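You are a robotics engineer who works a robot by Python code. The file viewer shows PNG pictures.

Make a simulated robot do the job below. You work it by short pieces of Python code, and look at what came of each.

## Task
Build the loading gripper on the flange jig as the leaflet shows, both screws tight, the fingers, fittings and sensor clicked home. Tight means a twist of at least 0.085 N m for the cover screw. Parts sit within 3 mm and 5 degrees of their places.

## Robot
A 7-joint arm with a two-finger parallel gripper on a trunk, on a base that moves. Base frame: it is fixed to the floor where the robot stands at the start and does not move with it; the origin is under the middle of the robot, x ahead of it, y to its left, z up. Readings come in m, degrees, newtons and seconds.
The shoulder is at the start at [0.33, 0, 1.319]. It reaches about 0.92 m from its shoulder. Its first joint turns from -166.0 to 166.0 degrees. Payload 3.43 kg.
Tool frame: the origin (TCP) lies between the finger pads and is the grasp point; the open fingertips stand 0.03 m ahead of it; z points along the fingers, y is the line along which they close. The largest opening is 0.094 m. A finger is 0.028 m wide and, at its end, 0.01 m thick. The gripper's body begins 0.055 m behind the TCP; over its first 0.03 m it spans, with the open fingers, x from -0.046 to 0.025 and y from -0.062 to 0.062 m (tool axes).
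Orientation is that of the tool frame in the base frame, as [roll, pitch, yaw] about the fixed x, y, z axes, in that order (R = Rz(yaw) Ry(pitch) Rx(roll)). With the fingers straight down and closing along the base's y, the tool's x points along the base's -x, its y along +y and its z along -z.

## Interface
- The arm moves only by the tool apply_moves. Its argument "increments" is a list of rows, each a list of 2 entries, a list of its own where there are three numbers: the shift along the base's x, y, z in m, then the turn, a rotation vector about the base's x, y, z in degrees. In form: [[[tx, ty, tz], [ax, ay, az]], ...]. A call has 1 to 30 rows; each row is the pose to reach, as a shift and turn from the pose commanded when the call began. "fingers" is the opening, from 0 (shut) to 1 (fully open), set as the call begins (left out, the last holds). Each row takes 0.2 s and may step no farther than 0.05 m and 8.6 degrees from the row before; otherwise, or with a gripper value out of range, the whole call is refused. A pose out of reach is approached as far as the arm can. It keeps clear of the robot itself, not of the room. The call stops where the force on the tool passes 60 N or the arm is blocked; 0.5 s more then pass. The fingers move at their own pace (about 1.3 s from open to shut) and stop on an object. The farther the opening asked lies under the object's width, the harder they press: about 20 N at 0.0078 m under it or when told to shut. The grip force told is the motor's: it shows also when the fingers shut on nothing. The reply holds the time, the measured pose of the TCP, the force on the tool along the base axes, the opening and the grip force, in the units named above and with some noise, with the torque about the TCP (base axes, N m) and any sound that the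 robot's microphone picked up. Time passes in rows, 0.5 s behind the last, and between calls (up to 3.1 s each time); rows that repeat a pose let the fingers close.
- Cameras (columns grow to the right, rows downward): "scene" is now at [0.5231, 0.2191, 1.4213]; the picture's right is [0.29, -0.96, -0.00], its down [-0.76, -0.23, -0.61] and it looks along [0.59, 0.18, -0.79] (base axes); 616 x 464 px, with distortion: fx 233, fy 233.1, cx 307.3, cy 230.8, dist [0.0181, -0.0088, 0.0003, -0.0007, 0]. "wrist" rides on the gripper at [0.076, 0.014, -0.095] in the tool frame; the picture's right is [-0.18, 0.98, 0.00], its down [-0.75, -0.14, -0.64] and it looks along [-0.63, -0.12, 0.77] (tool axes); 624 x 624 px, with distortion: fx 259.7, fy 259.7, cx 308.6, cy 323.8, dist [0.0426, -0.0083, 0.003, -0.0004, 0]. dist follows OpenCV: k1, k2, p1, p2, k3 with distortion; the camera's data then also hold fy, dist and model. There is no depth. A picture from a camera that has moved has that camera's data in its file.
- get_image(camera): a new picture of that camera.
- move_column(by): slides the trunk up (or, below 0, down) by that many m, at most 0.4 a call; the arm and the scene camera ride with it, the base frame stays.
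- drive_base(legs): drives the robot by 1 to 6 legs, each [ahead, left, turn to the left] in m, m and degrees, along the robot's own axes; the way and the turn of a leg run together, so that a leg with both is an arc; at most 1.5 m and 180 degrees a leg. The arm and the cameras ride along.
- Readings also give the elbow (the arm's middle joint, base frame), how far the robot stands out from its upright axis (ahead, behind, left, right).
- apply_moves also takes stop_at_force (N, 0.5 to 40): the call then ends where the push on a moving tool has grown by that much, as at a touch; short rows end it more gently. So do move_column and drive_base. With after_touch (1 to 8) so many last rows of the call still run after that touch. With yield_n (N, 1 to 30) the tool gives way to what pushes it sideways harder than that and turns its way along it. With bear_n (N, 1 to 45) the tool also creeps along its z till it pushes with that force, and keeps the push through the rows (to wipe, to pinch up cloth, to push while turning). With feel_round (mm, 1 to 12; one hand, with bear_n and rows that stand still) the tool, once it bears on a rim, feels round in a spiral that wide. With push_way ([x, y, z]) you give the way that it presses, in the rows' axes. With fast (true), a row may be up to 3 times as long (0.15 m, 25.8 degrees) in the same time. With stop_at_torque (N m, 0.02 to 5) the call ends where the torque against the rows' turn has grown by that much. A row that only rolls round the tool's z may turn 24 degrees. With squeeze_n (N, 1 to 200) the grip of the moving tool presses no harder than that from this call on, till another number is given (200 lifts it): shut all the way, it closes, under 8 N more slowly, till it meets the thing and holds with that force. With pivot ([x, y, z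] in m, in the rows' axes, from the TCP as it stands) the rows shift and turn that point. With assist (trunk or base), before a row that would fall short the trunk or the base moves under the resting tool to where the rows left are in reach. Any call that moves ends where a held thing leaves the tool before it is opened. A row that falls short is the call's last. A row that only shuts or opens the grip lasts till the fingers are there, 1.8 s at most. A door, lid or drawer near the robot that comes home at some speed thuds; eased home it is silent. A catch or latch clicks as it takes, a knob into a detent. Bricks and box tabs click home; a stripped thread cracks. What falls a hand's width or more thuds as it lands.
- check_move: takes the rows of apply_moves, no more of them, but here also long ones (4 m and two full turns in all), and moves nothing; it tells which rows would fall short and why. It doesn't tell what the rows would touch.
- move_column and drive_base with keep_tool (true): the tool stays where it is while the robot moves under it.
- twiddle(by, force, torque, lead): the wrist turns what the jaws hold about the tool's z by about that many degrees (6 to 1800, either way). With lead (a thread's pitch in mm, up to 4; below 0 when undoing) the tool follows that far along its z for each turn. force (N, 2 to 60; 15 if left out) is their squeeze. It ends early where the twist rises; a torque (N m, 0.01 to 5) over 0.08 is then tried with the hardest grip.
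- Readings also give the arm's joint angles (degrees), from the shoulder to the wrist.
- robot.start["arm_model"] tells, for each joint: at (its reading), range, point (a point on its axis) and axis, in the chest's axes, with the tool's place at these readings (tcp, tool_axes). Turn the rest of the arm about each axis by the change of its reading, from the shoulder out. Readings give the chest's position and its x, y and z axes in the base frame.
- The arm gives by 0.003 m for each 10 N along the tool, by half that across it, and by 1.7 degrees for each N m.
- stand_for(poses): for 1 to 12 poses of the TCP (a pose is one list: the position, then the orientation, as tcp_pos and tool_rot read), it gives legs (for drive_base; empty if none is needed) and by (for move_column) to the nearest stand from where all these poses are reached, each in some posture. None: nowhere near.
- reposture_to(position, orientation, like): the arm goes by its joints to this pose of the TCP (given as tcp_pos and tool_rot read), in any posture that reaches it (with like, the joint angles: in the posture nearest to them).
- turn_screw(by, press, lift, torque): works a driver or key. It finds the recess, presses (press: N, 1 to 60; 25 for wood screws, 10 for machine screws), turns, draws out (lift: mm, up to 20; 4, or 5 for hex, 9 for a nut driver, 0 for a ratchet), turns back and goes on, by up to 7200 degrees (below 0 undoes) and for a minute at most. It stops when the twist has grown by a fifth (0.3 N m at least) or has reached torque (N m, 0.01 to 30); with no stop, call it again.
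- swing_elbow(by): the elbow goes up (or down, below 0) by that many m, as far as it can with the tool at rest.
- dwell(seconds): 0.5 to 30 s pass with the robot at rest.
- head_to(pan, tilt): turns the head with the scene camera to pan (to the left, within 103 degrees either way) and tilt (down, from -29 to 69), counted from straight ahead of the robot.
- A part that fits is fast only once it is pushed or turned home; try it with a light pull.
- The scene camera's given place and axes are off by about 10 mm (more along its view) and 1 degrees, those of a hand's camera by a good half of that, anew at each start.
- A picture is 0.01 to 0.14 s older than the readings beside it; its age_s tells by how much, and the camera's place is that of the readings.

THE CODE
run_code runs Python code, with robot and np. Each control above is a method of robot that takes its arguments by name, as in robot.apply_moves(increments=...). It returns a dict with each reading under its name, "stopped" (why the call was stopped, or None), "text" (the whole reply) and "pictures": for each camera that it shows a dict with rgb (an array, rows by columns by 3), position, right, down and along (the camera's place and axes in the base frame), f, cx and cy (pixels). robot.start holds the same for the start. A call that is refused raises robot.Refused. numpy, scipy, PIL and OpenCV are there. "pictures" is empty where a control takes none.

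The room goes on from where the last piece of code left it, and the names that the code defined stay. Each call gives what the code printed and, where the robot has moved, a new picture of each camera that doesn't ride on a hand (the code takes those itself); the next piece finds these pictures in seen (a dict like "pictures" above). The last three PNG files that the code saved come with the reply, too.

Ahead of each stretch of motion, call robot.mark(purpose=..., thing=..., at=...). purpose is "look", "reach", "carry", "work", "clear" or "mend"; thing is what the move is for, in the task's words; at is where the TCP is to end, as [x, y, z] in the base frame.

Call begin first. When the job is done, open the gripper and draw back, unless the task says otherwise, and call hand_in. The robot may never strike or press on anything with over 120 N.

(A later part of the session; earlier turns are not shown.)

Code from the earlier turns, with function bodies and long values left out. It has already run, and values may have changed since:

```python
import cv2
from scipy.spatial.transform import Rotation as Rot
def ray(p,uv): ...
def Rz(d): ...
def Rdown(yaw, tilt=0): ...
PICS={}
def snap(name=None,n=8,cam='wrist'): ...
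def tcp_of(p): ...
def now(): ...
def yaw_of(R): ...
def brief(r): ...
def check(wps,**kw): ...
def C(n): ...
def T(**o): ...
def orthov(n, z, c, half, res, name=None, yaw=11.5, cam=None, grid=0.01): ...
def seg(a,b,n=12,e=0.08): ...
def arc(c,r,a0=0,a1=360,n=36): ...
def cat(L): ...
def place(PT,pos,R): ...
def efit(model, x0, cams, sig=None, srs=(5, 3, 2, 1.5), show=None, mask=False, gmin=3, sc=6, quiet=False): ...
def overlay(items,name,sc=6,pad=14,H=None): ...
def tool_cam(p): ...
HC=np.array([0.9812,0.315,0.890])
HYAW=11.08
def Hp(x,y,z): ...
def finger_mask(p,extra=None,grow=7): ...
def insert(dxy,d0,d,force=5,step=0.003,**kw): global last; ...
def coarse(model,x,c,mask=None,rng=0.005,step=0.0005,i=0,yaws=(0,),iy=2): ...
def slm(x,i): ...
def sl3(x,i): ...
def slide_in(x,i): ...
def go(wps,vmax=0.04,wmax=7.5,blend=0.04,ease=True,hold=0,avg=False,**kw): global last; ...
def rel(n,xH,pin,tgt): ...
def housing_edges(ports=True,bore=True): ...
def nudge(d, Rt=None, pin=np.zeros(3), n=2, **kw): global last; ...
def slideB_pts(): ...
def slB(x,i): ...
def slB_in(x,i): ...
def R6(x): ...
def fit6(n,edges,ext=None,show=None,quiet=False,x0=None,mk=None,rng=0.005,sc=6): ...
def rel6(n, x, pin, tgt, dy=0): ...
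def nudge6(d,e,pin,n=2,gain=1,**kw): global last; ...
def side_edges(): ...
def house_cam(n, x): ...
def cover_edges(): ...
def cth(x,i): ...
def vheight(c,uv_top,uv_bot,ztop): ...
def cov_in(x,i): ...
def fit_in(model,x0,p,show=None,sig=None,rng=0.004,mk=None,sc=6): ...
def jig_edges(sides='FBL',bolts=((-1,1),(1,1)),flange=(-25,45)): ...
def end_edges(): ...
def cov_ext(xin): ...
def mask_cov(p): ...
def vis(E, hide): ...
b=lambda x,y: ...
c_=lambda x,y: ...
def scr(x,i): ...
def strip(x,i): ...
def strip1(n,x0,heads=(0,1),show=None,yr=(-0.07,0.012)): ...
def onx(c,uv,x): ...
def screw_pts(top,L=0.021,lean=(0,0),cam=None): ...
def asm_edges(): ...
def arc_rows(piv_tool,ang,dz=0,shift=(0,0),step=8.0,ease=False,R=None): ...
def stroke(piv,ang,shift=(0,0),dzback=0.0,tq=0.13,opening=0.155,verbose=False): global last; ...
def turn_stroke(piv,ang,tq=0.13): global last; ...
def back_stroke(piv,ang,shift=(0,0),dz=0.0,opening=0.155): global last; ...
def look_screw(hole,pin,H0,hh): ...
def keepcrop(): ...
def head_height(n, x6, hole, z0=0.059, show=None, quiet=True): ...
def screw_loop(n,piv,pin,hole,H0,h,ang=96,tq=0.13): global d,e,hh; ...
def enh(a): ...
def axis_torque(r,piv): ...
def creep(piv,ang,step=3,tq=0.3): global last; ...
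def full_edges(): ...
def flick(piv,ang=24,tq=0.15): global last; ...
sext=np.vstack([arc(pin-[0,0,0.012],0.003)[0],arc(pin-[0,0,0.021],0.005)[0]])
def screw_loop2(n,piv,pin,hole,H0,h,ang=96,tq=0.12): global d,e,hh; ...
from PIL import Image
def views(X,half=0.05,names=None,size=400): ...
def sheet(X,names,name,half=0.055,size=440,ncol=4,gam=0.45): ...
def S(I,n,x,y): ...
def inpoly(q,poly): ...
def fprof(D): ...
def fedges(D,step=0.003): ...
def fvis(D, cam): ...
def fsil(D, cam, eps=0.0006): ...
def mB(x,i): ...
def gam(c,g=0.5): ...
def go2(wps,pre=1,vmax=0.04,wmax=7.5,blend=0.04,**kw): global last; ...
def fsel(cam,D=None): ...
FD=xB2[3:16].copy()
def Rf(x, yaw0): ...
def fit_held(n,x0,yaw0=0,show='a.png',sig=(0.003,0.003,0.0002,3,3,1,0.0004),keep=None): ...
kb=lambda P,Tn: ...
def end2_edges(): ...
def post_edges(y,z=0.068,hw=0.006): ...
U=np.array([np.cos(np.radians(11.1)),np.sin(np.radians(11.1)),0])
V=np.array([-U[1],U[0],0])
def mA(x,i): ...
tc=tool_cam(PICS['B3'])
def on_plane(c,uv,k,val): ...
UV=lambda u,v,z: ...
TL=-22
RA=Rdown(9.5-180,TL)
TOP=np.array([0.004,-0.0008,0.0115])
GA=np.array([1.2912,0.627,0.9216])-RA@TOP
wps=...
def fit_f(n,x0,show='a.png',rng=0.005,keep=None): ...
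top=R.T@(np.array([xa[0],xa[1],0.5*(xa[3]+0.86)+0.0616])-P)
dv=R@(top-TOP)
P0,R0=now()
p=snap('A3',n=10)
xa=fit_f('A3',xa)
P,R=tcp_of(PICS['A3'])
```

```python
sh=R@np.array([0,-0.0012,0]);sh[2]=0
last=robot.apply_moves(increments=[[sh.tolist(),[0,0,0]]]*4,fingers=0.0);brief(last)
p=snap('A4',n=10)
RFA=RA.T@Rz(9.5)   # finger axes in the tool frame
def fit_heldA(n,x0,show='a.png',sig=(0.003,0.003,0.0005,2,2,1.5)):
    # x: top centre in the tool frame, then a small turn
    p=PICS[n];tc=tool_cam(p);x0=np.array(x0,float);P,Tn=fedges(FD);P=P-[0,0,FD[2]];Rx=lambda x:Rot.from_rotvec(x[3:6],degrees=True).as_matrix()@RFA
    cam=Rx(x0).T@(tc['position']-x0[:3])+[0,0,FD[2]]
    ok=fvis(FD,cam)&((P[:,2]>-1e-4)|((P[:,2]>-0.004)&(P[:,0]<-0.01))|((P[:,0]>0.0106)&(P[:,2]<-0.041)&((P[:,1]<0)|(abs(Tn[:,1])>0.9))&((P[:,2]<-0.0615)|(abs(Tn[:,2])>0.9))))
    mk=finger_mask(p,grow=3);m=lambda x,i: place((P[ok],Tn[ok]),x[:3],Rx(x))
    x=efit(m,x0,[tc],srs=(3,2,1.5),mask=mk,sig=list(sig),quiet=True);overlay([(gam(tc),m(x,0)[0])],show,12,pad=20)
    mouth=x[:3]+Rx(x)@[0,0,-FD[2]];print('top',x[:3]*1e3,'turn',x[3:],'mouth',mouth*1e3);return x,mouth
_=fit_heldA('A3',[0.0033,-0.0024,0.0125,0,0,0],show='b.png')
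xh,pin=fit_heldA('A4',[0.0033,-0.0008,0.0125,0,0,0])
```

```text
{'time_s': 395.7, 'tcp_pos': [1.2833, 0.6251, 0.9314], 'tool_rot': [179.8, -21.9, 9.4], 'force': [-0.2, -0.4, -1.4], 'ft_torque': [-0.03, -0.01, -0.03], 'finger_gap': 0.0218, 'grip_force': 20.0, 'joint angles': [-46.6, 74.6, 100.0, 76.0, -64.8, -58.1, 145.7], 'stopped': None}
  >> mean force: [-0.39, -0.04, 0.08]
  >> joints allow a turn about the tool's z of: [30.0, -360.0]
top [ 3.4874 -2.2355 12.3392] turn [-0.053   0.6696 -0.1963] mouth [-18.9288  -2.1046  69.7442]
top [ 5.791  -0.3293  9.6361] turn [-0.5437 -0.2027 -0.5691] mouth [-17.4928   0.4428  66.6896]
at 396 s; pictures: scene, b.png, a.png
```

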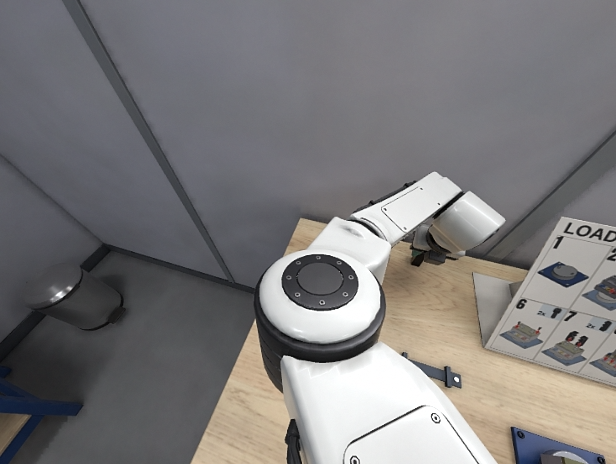

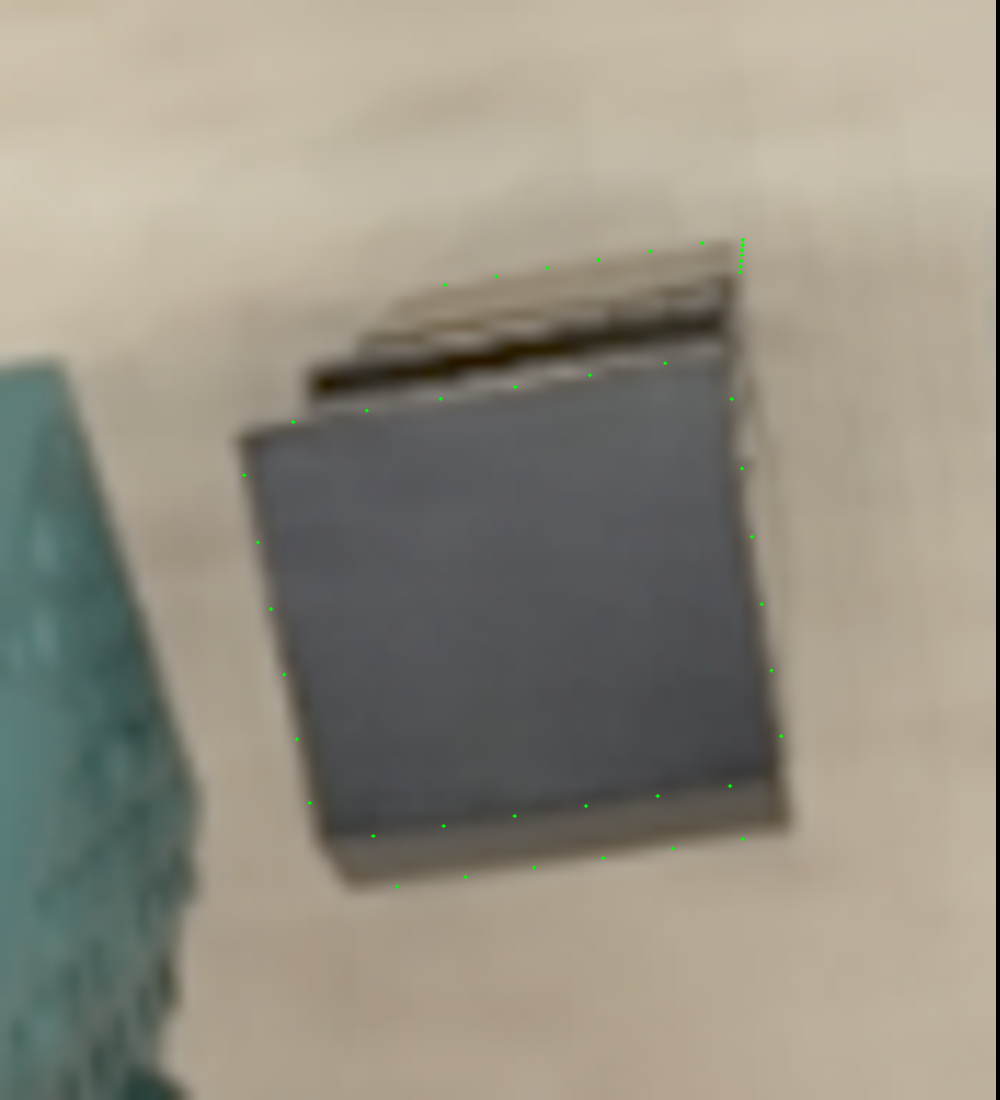

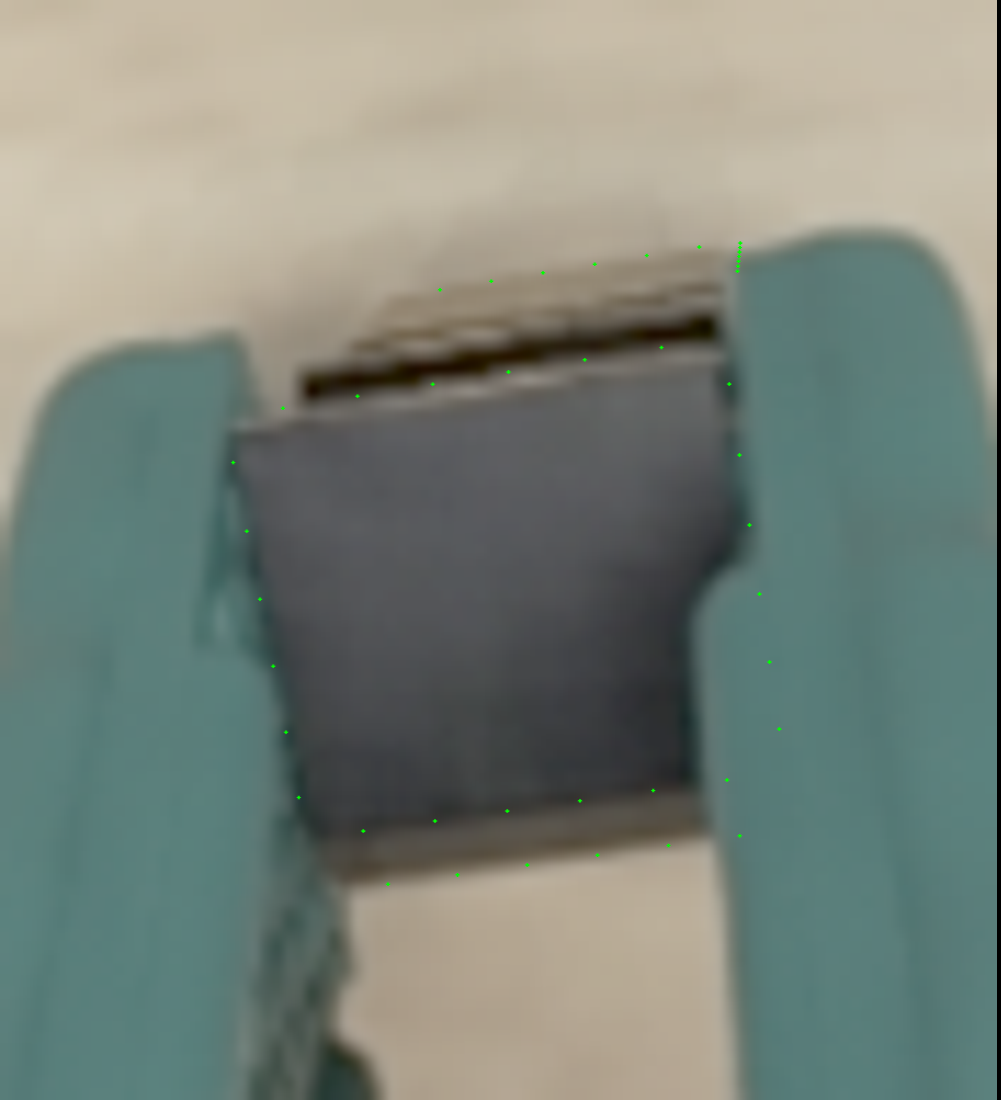

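```python
def fit_heldA2(n,x0,show='a.png'):
    p=PICS[n];tc=tool_cam(p);x0=np.array(x0,float);P,Tn=fedges(FD);P=P-[0,0,FD[2]]
    full=lambda q: np.r_[x0[:3]+RFA@[q[0],0,0]+[0,q[1],0],x0[3],x0[4]+q[2],x0[5]]
    Rx=lambda x:Rot.from_rotvec(x[3:6],degrees=True).as_matrix()@RFA
    cam=Rx(x0).T@(tc['position']-x0[:3])+[0,0,FD[2]]
    ok=fvis(FD,cam)&(((P[:,2]>-0.004)&(P[:,0]<-0.006)&(abs(Tn[:,1])>0.9))|((P[:,0]>0.0106)&(P[:,2]<-0.041)&(((P[:,1]>0)&(abs(Tn[:,2])>0.9))|((abs(Tn[:,1])>0.9)&(P[:,2]<-0.0615)))))
    mk=finger_mask(p,grow=3);m=lambda q,i: place((P[ok],Tn[ok]),full(q)[:3],Rx(full(q)))
    q=efit(m,np.zeros(3),[tc],srs=(2,1.5,1),mask=mk,sig=[0.002,0.0005,2],quiet=True,gmin=2);x=full(q);overlay([(gam(tc),m(q,0)[0])],show,12,pad=20)
    mouth=x[:3]+Rx(x)@[0,0,-FD[2]];print('top',x[:3]*1e3,'turn',x[3:],'mouth',mouth*1e3);return x,mouth
_=fit_heldA2('A3',[0.0035,-0.0022,0.0124,0,0.3,0],show='b.png')
xh,pin=fit_heldA2('A4',[0.0035,-0.0007,0.0124,0,0.3,0])
Rj=Rdown(HYAW-90,TL);T1=Hp(0,-0.0261,0.068+0.008)-Rj@pin;P,R=now();print(T1)
wps=[(P+[0,0,0.035],R),(UV(1.33,0.367,0.995),R),(UV(1.16,0.34,1.035),Rdown(-135,TL)),(UV(1.05,0.19,1.095),Rdown(-98,TL)),(T1+[0.002,-0.004,0.06],Rj),(T1,Rj)]
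check(wps,vmax=0.04,blend=0.04)
```

```text
top [ 3.4947 -1.7847 12.3979] turn [0.     0.6204 0.    ] mouth [-18.971   -1.7847  69.7836]
top [ 3.4347 -0.1637 12.3736] turn [0.     0.6249 0.    ] mouth [-19.0264  -0.1637  69.7612]
[0.988  0.2811 1.0378]
18 every row is in reach
at 396 s; pictures: scene, b.png, a.png
```

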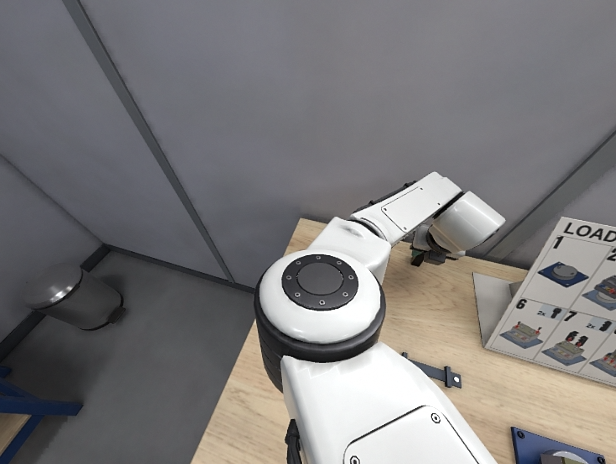

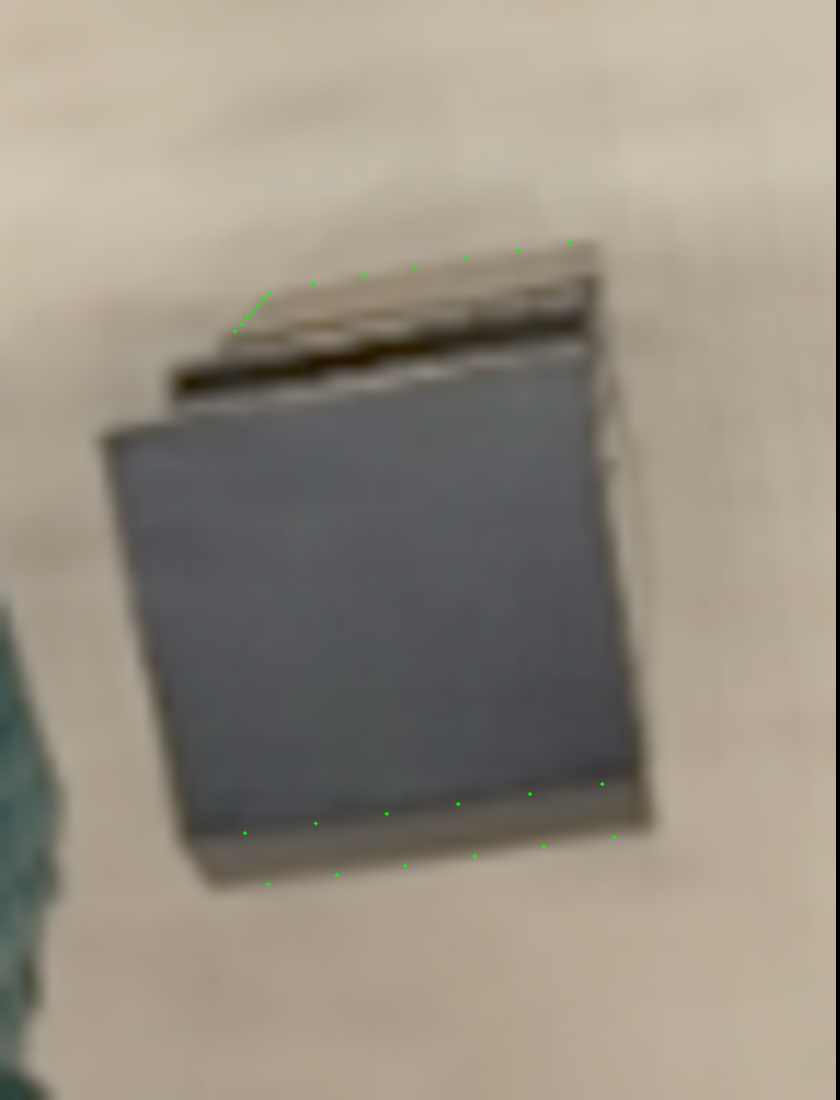

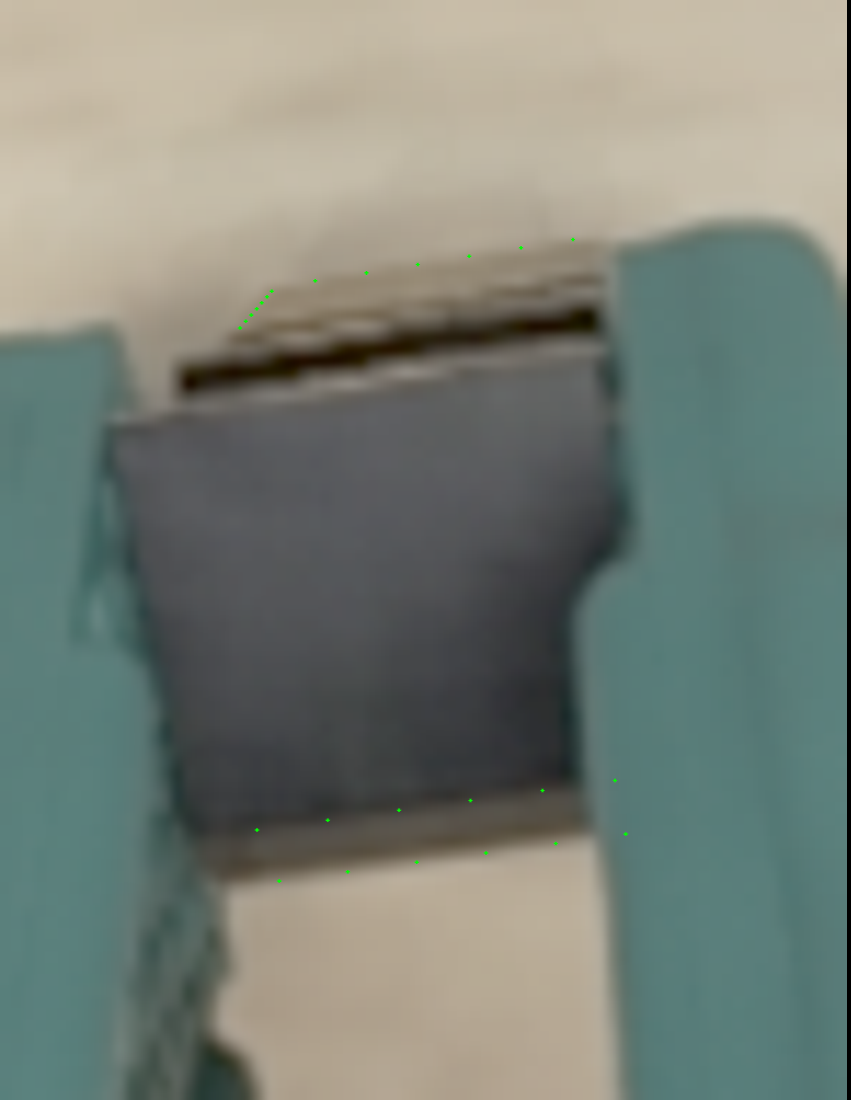

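```python
pin=np.array([-0.019,-0.0006,0.0698]);T1=Hp(0,-0.0261,0.068+0.009)-Rj@pin
wps=[(P+[0,0,0.035],R),(UV(1.33,0.367,0.99),R),(UV(1.17,0.335,1.03),Rdown(-138,TL)),(UV(1.105,0.17,1.058),Rdown(-98,TL)),(T1+U*0.025+[0,0,0.018],Rj),(T1,Rj)]
robot.mark(purpose='carry',thing='second finger',at=(T1-[0,0,0.028]).tolist())
go(wps,vmax=0.038,blend=0.04,avg=True)
p=snap('A5',n=10)
xh5,pin5=fit_heldA2('A5',[0.0035,-0.0007,0.0124,0,0.6,0],show='b.png')
Image.fromarray(gam(p,0.7)['rgb']).crop((150,60,470,380)).resize((1280,1280),Image.BICUBIC).save('a.png')
```

```text
{'time_s': 399.6, 'tcp_pos': [0.9879, 0.2792, 1.04], 'tool_rot': [179.8, -22.0, 101.2], 'force': [-1.4, 1.8, -1.0], 'ft_torque': [0.0, 0.0, -0.01], 'finger_gap': 0.0218, 'grip_force': 20.1, 'joint angles': [-2.0, 87.9, 105.2, 110.7, -89.2, -97.6, -18.3], 'stopped': None}
  >> joints allow a turn about the tool's z of: [190.0, -150.0]
  at [0.9882 0.2781 1.0402] err mm [-0.214  -3.0039  1.3749] rot err [ 0.1862 -0.172  -0.1066]
top [ 3.4637 -0.3001 12.3853] turn [ 0.     -0.0973  0.    ] mouth [-19.7191  -0.3001  69.4852]
at 400 s; pictures: scene, b.png, a.png
```

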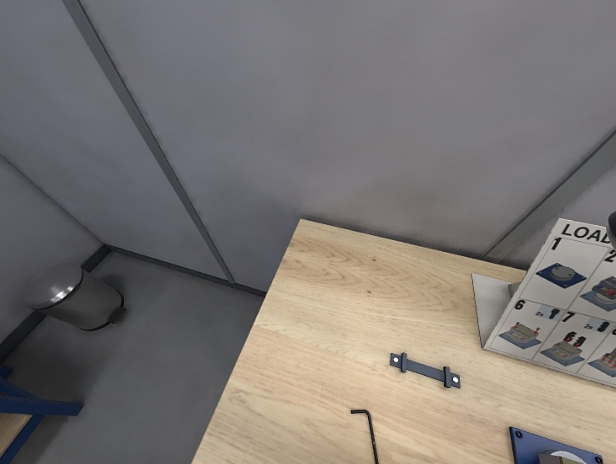

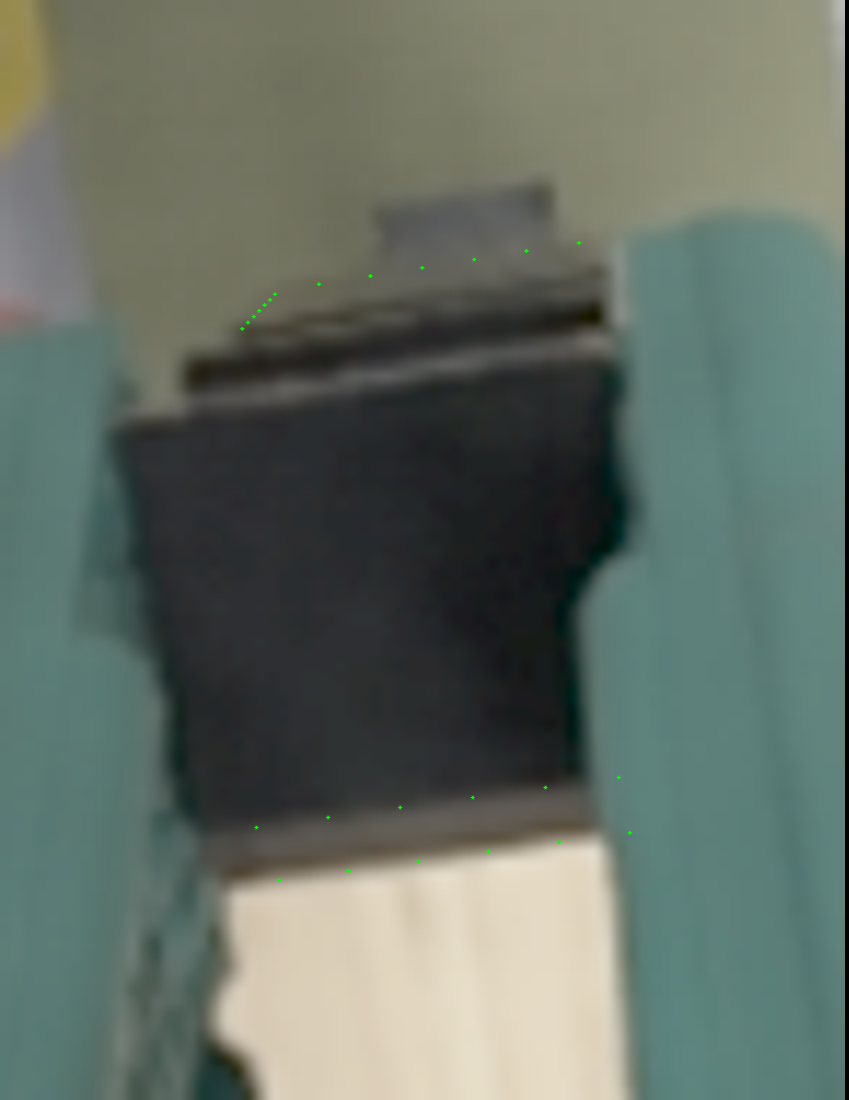

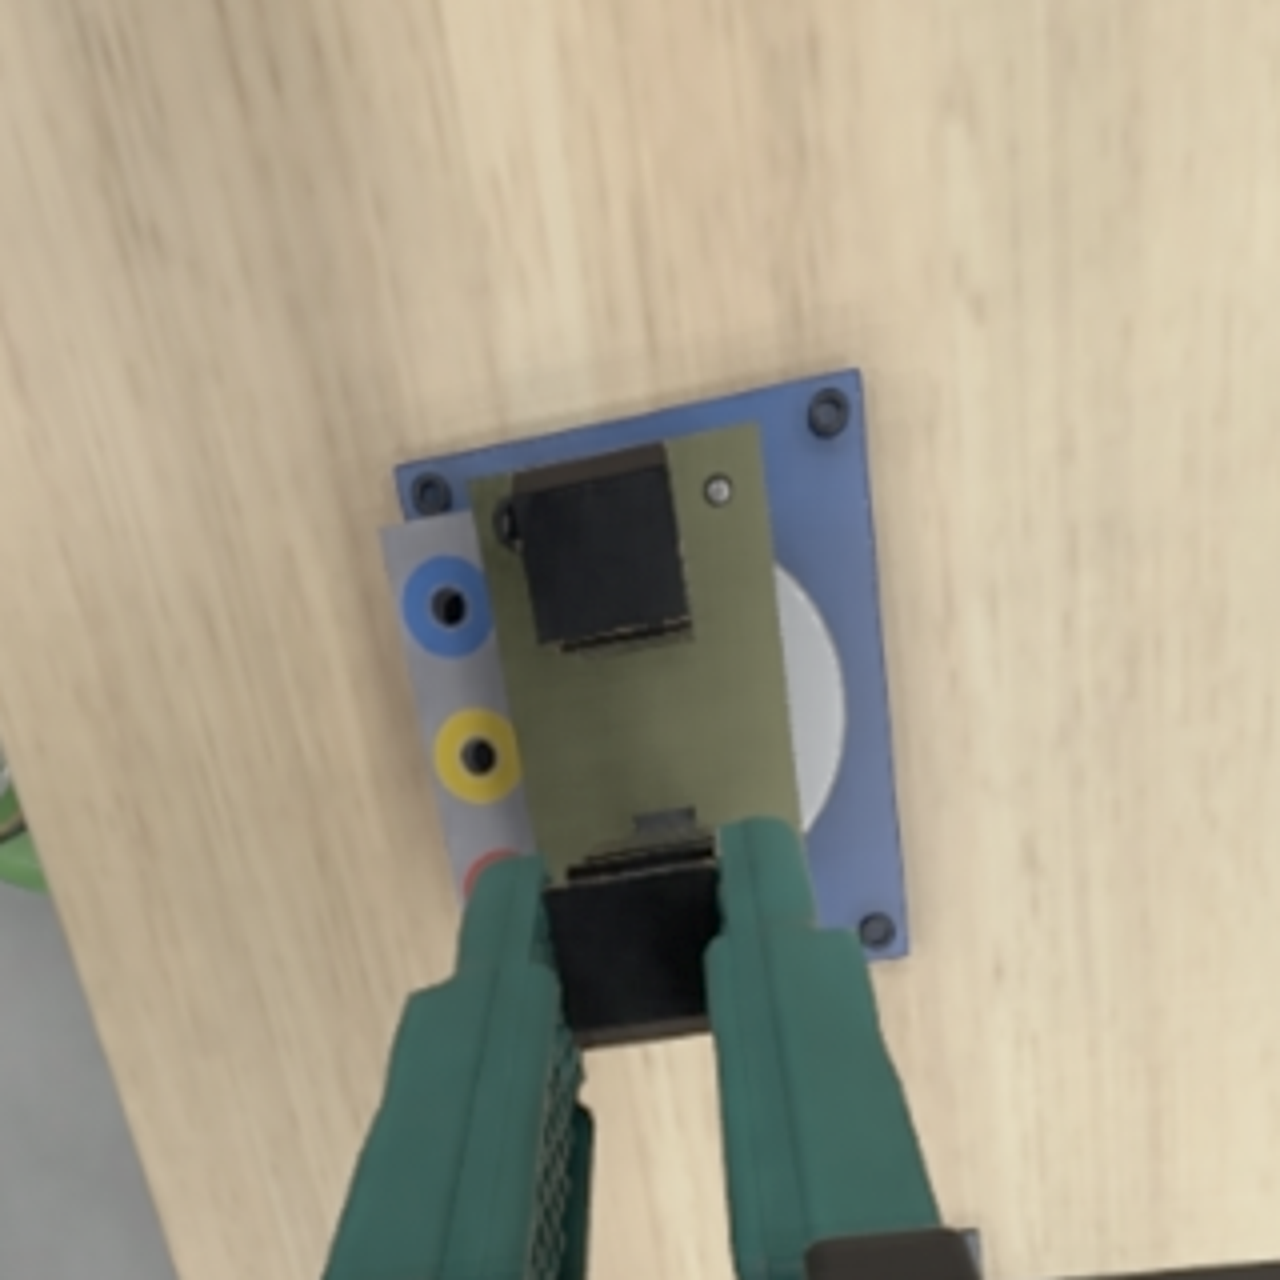

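```python
def top_edges():
    return cat([seg((.0281,.0501,.048),(.0281,-.05,.048),16),seg((-.0281,.0501,.048),(-.0281,-.05,.048),16),seg((.012,.0501,.048),(.0281,.0501,.048),5),seg((-.054,.0501,.022),(-.035,.0501,.022),4),arc((.019,.04,.048),.0028,n=8),seg((-.054,-.03,.022),(-.054,.05,.022),12),arc((-.042,.032,.022),.0104,50,310,n=14),arc((-.042,0,.022),.0104,50,310,n=14),arc((-.042,.032,.022),.004,n=8),arc((-.042,0,.022),.004,n=8)])
fextA=place((fedges(FD)[0]-[0,0,FD[2]],fedges(FD)[1]),xh[:3],RFA)[0]
def fit4(n,edges,ext,show=None,x0=None,mk=None):
    mk=finger_mask(PICS[n],ext) if mk is None else mk
    m=lambda x,i: place(edges,(x[0],x[1],x[3]),Rz(x[2]))
    x=coarse(m,x0 if x0 is not None else [*HC[:2],HYAW,0.89],C(n),mk,rng=0.005)
    return np.r_[efit(m,x,[C(n)],srs=(3,2,1.5),mask=mk,show=show,sig=[1,1,10,0.003]),0,0]
def relA(n,x,pin,tgt):
    P,R=tcp_of(PICS[n]);Rh=R6(x);q=Rh.T@(P+R@pin-np.array([x[0],x[1],x[3]]))-np.array(tgt);Rt=Rz(HYAW)@Rh.T@R
    e=Rot.from_matrix(Rt@Rj.T).as_rotvec(degrees=True);print('part - place (housing axes) mm',q*1e3,' turn error deg',e);return Rz(HYAW)@q,e
x6=fit4('A5',top_edges(),fextA,show='a.png');d,e=relA('A5',x6,pin,(0,-0.0261,0.068))
hc=house_cam('A5',x6);P_,T_=fedges(FD);ok=P_[:,2]>FD[2]-0.004;ok&=(P_[:,2]>FD[2]-1e-4)|(P_[:,0]<-0.01)
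mb=lambda x,i: place((P_[ok],T_[ok]),(x[0],x[1],0.0485),Rz(x[2]))
xb_=efit(mb,[0,0.025,-90],[hc],srs=(3,2,1.5),show='b.png',sc=12)
```

```text
fit [ 0.9807  0.315  10.7945  0.8885] sd [0.0001 0.0001 0.0999 0.0003] n 95 med px 0.13
part - place (housing axes) mm [ 0.1698 -2.7795 11.9178]  turn error deg [ 0.1866 -0.1715  0.1789]
fit [  0.0002   0.0256 -89.5817] sd [0.0001 0.0001 0.4458] n 30 med px 0.21
at 400 s; pictures: a.png, b.png
```

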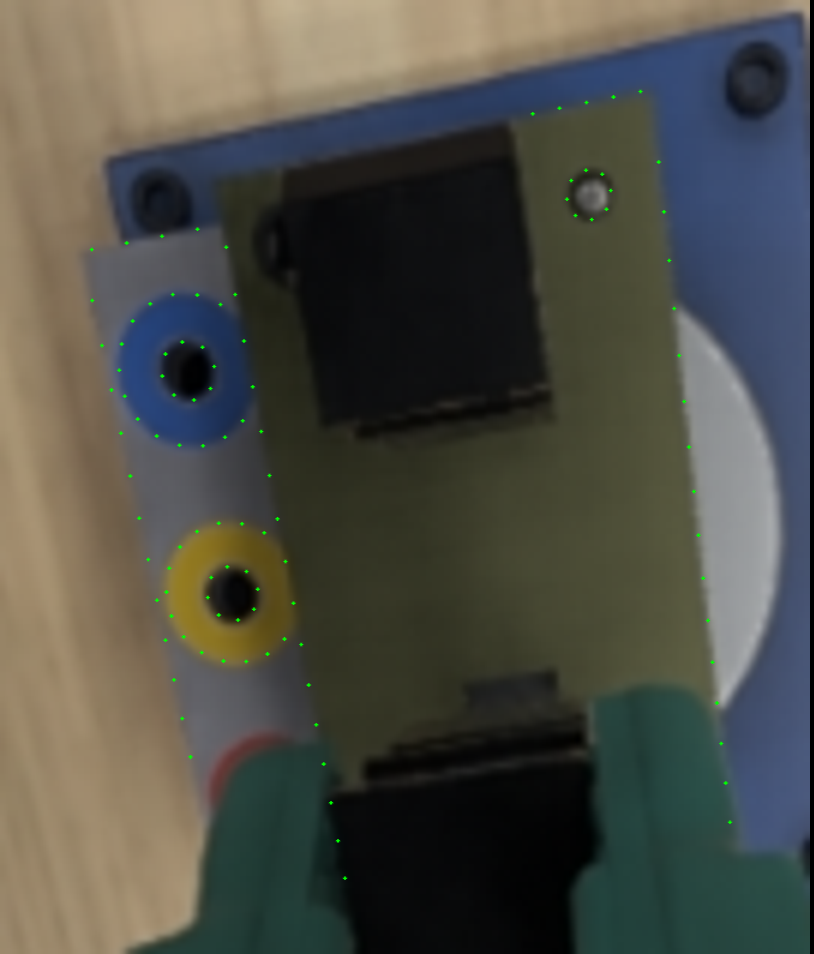

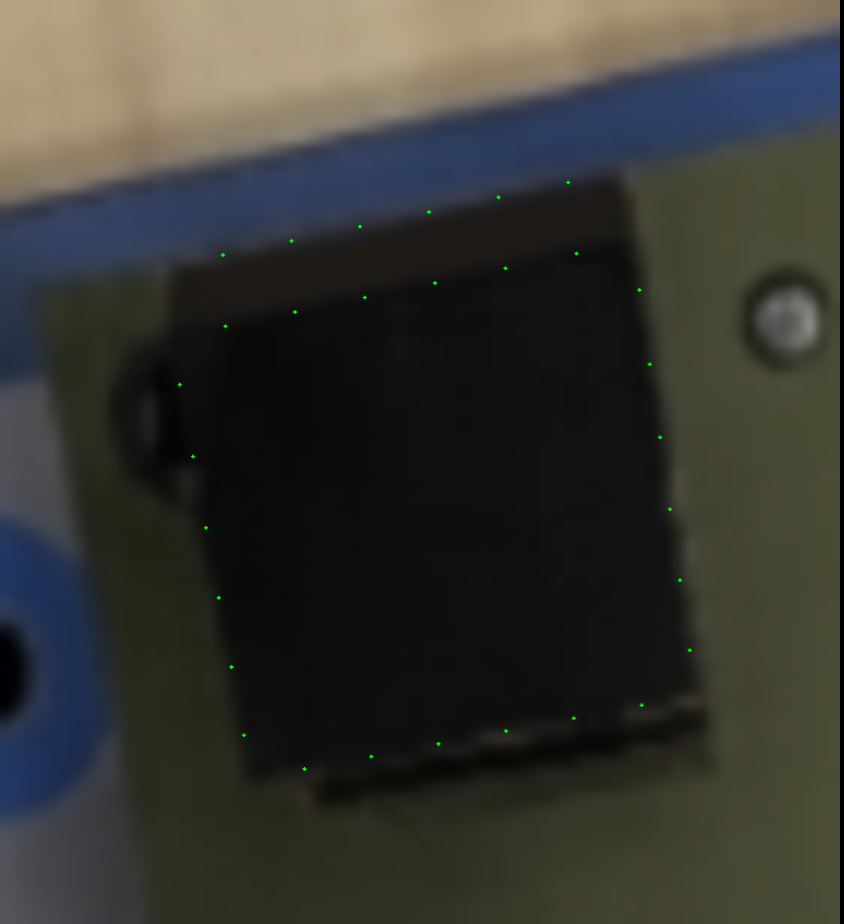

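```python
nudge6(-d*[.8,.8,0.0]+[0,0,-0.0065],e*0,pin)
p=snap('A6',n=10)
x6=fit4('A6',top_edges(),fextA,show='a.png');d,e=relA('A6',x6,pin,(0,-0.0261,0.068))
ims=[]
for n in['Uk','V7']:
    xv=fit6(n,asm_edges(),sext,quiet=True);hc=house_cam(n,xv);im=orthov(n,0.066,(0,-0.026),0.015,0.00005,yaw=0,cam=gam(hc,0.7));cv2.rectangle(im,(180,180),(420,420),(0,255,0),1);ims.append(im)
Image.fromarray(np.hstack(ims)).save('b.png')
```

```text
{'time_s': 400.4, 'tcp_pos': [0.9886, 0.2827, 1.034], 'tool_rot': [179.8, -22.0, 101.1], 'force': [-0.2, 0.2, -1.1], 'ft_torque': [-0.02, -0.01, -0.02], 'finger_gap': 0.0218, 'grip_force': 19.8, 'joint angles': [-2.5, 87.4, 105.8, 110.9, -88.5, -97.2, -18.1], 'stopped': None}
  >> joints allow a turn about the tool's z of: [190.0, -150.0]
fit [ 0.9805  0.3154 10.7731  0.8884] sd [0.0001 0.0001 0.1084 0.0003] n 93 med px 0.14
part - place (housing axes) mm [0.4499 1.3514 5.3986]  turn error deg [ 0.1242 -0.1144  0.1754]
at 400 s; pictures: scene, a.png, b.png
```

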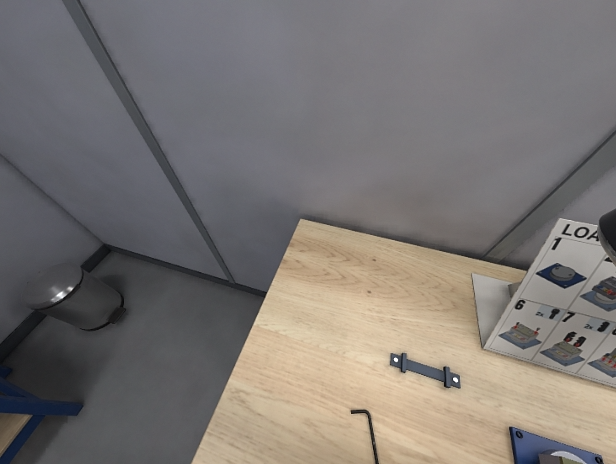

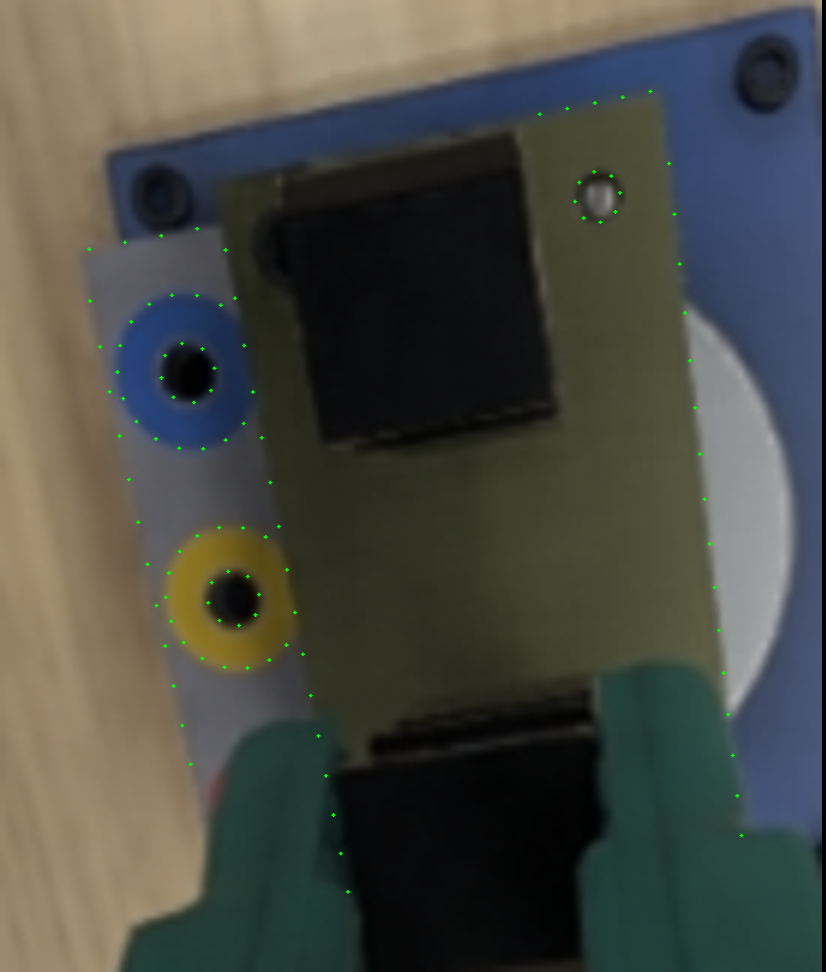

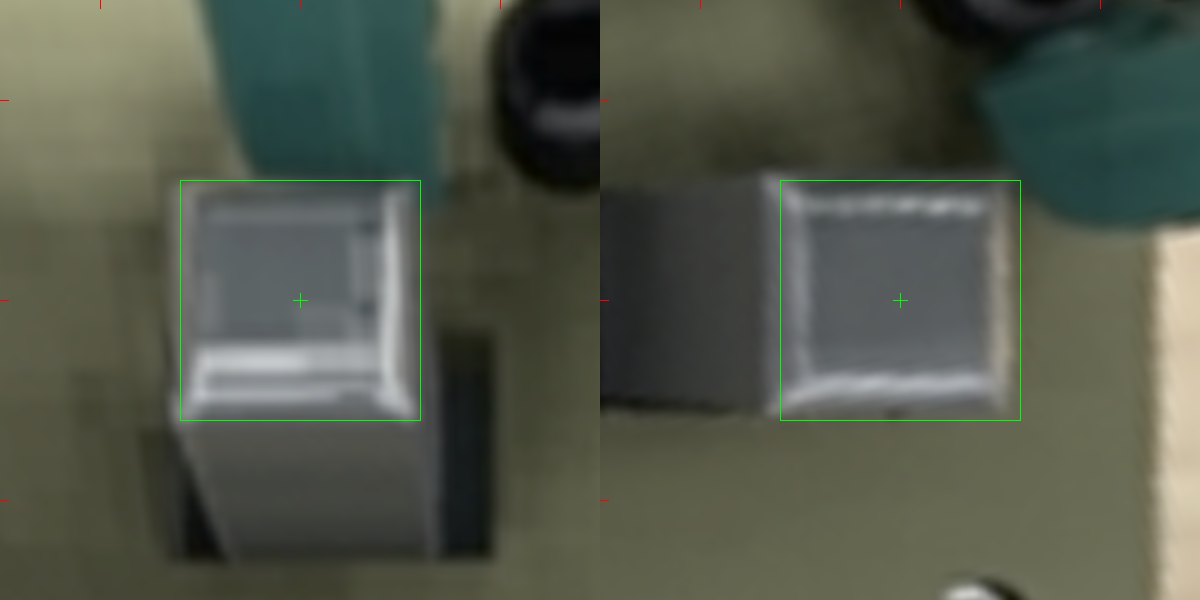

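```python
insert((Rz(HYAW)@[-0.0002,-0.0006,0])[:2],0.001,0.0225,force=5,step=0.003)
p=snap('A7',n=10)
x6=fit4('A7',top_edges(),fextA,show='a.png');d,e=relA('A7',x6,pin,(0,-0.026,0.068))
xh5,pin5=fit_heldA2('A7',[0.0035,-0.0007,0.0124,0,0.6,0],show='b.png')
```

```text
{'time_s': 402.6, 'tcp_pos': [0.9891, 0.2844, 1.0109], 'tool_rot': [179.9, -22.1, 100.9], 'force': [-0.7, 0.4, 0.8], 'ft_torque': [-0.03, 0.09, 0.01], 'finger_gap': 0.0218, 'grip_force': 20.3, 'joint angles': [-2.4, 85.3, 107.7, 109.7, -85.9, -96.1, -17.6], 'stopped': None}
  >> joints allow a turn about the tool's z of: [190.0, -150.0]
  >> heard: snap
  moved mm [  0.9884  -0.5803 -22.768 ] at [0.9886 0.2821 1.0109]
fit [ 0.9809  0.3135 10.8606  0.8889] sd [0.0001 0.0001 0.0908 0.0003] n 95 med px 0.14
part - place (housing axes) mm [  1.05     2.3429 -17.7856]  turn error deg [ 0.0886 -0.0348  0.1647]
top [ 3.4132 -0.2251 12.3649] turn [0.     0.4589 0.    ] mouth [-19.2141  -0.2251  69.6872]
at 403 s; pictures: scene, a.png, b.png
```

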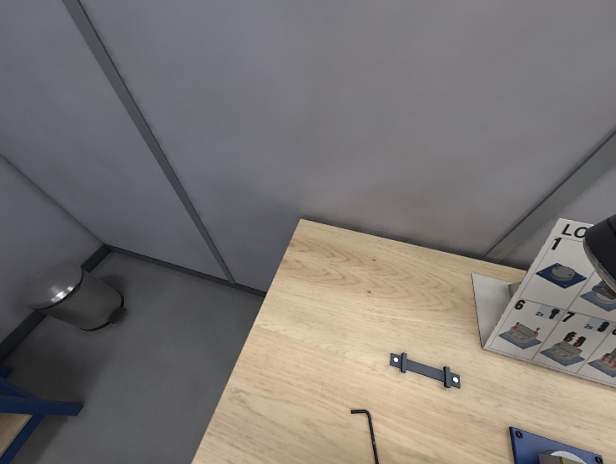

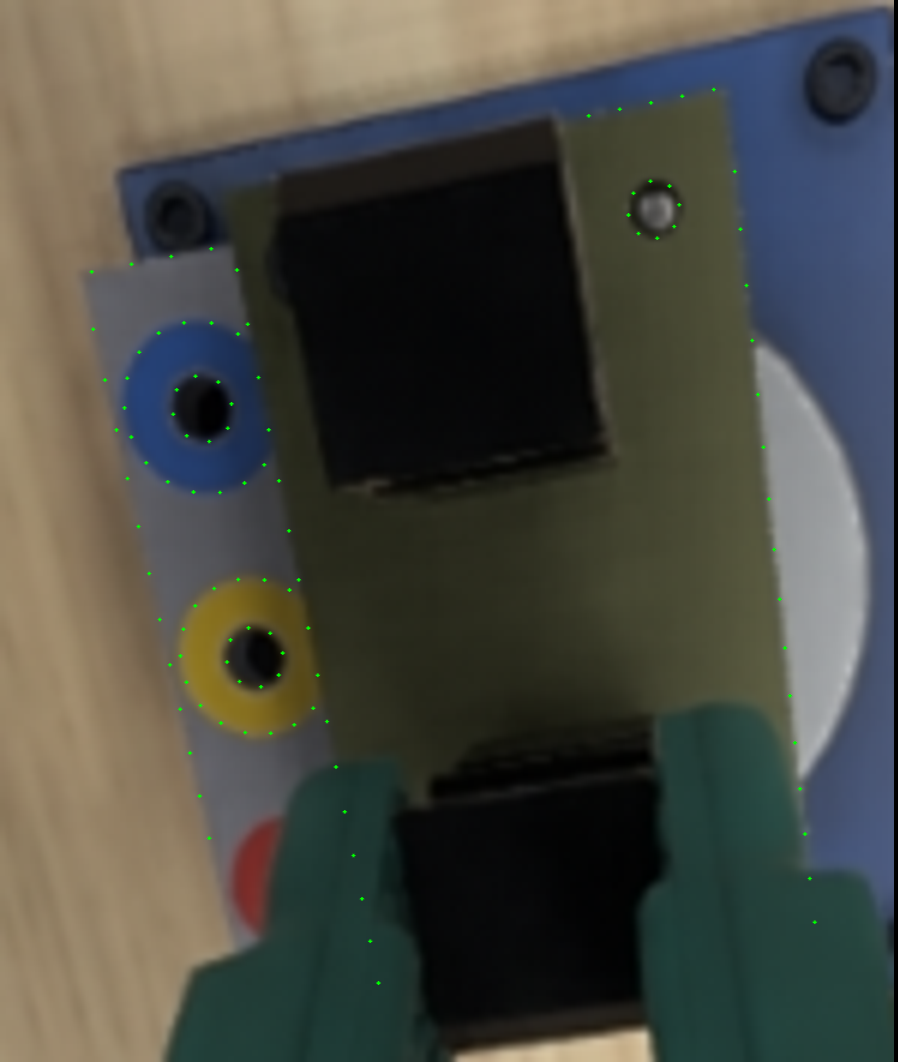

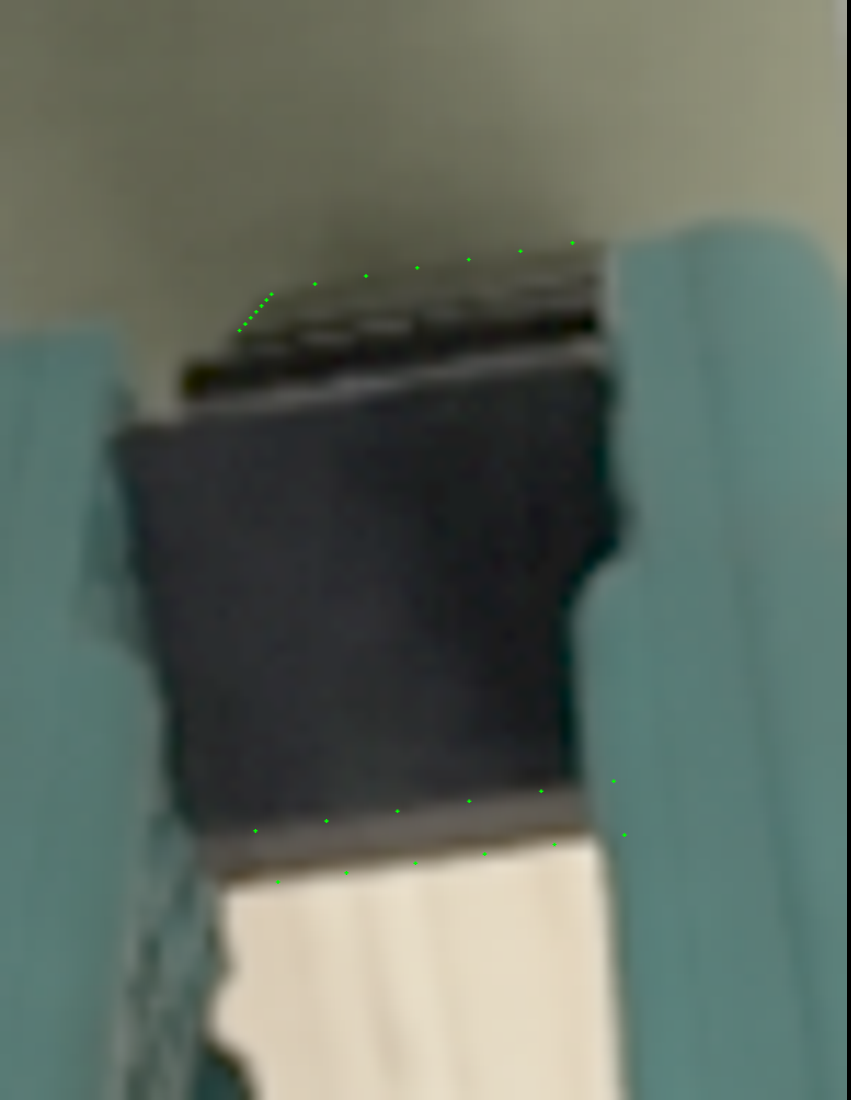

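```python
robot.mark(purpose='work',thing='second finger',at=[0.989,0.281,1.010])
insert(-d[:2]*[0.5,0.85],0.0,0.006,force=10,step=0.0015)
p=snap('A8',n=10)
x6=fit4('A8',top_edges(),fextA,show='a.png');d,e=relA('A8',x6,pin,(0,-0.026,0.068))
xh5,pin5=fit_heldA2('A8',[0.0035,-0.0007,0.0124,0,0.6,0],show='b.png')
hc=house_cam('A8',x6);xb_=efit(mb,[0,0.025,-90],[hc],srs=(3,2,1.5))
```

```text
{'time_s': 403.9, 'tcp_pos': [0.989, 0.2821, 1.0116], 'tool_rot': [179.6, -22.3, 101.1], 'force': [-0.6, 0.8, -2.0], 'ft_torque': [-0.04, -0.02, 0.01], 'finger_gap': 0.0218, 'grip_force': 20.3, 'joint angles': [-2.0, 85.2, 107.6, 109.5, -85.9, -96.4, -18.0], 'stopped': "stopped in row 4: the force on the tool changed by as much as was asked; the commanded pose now lies on the row's line, as far along as the tool got"}
  >> joints allow a turn about the tool's z of: [190.0, -150.0]
  >> stopped in row 4: the force on the tool changed by as much as was asked; the commanded pose now lies on the row's line, as far along as the tool got
  moved mm [-1.8622 -0.2308 -1.0366] at [0.9867 0.2819 1.0099]
fit [ 0.9798  0.3153 10.7204  0.8875] sd [0.0001 0.0001 0.088  0.0003] n 94 med px 0.13
part - place (housing axes) mm [  0.4484   0.8514 -17.3976]  turn error deg [ 0.4142 -0.2819  0.2034]
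top [ 3.4194 -0.2933 12.3674] turn [0.     0.4245 0.    ] mouth [-19.2423  -0.2933  69.6761]
fit [  0.0001   0.0258 -89.2107] sd [0.0001 0.     0.3811] n 30 med px 0.26
at 404 s; pictures: scene, a.png, b.png
```

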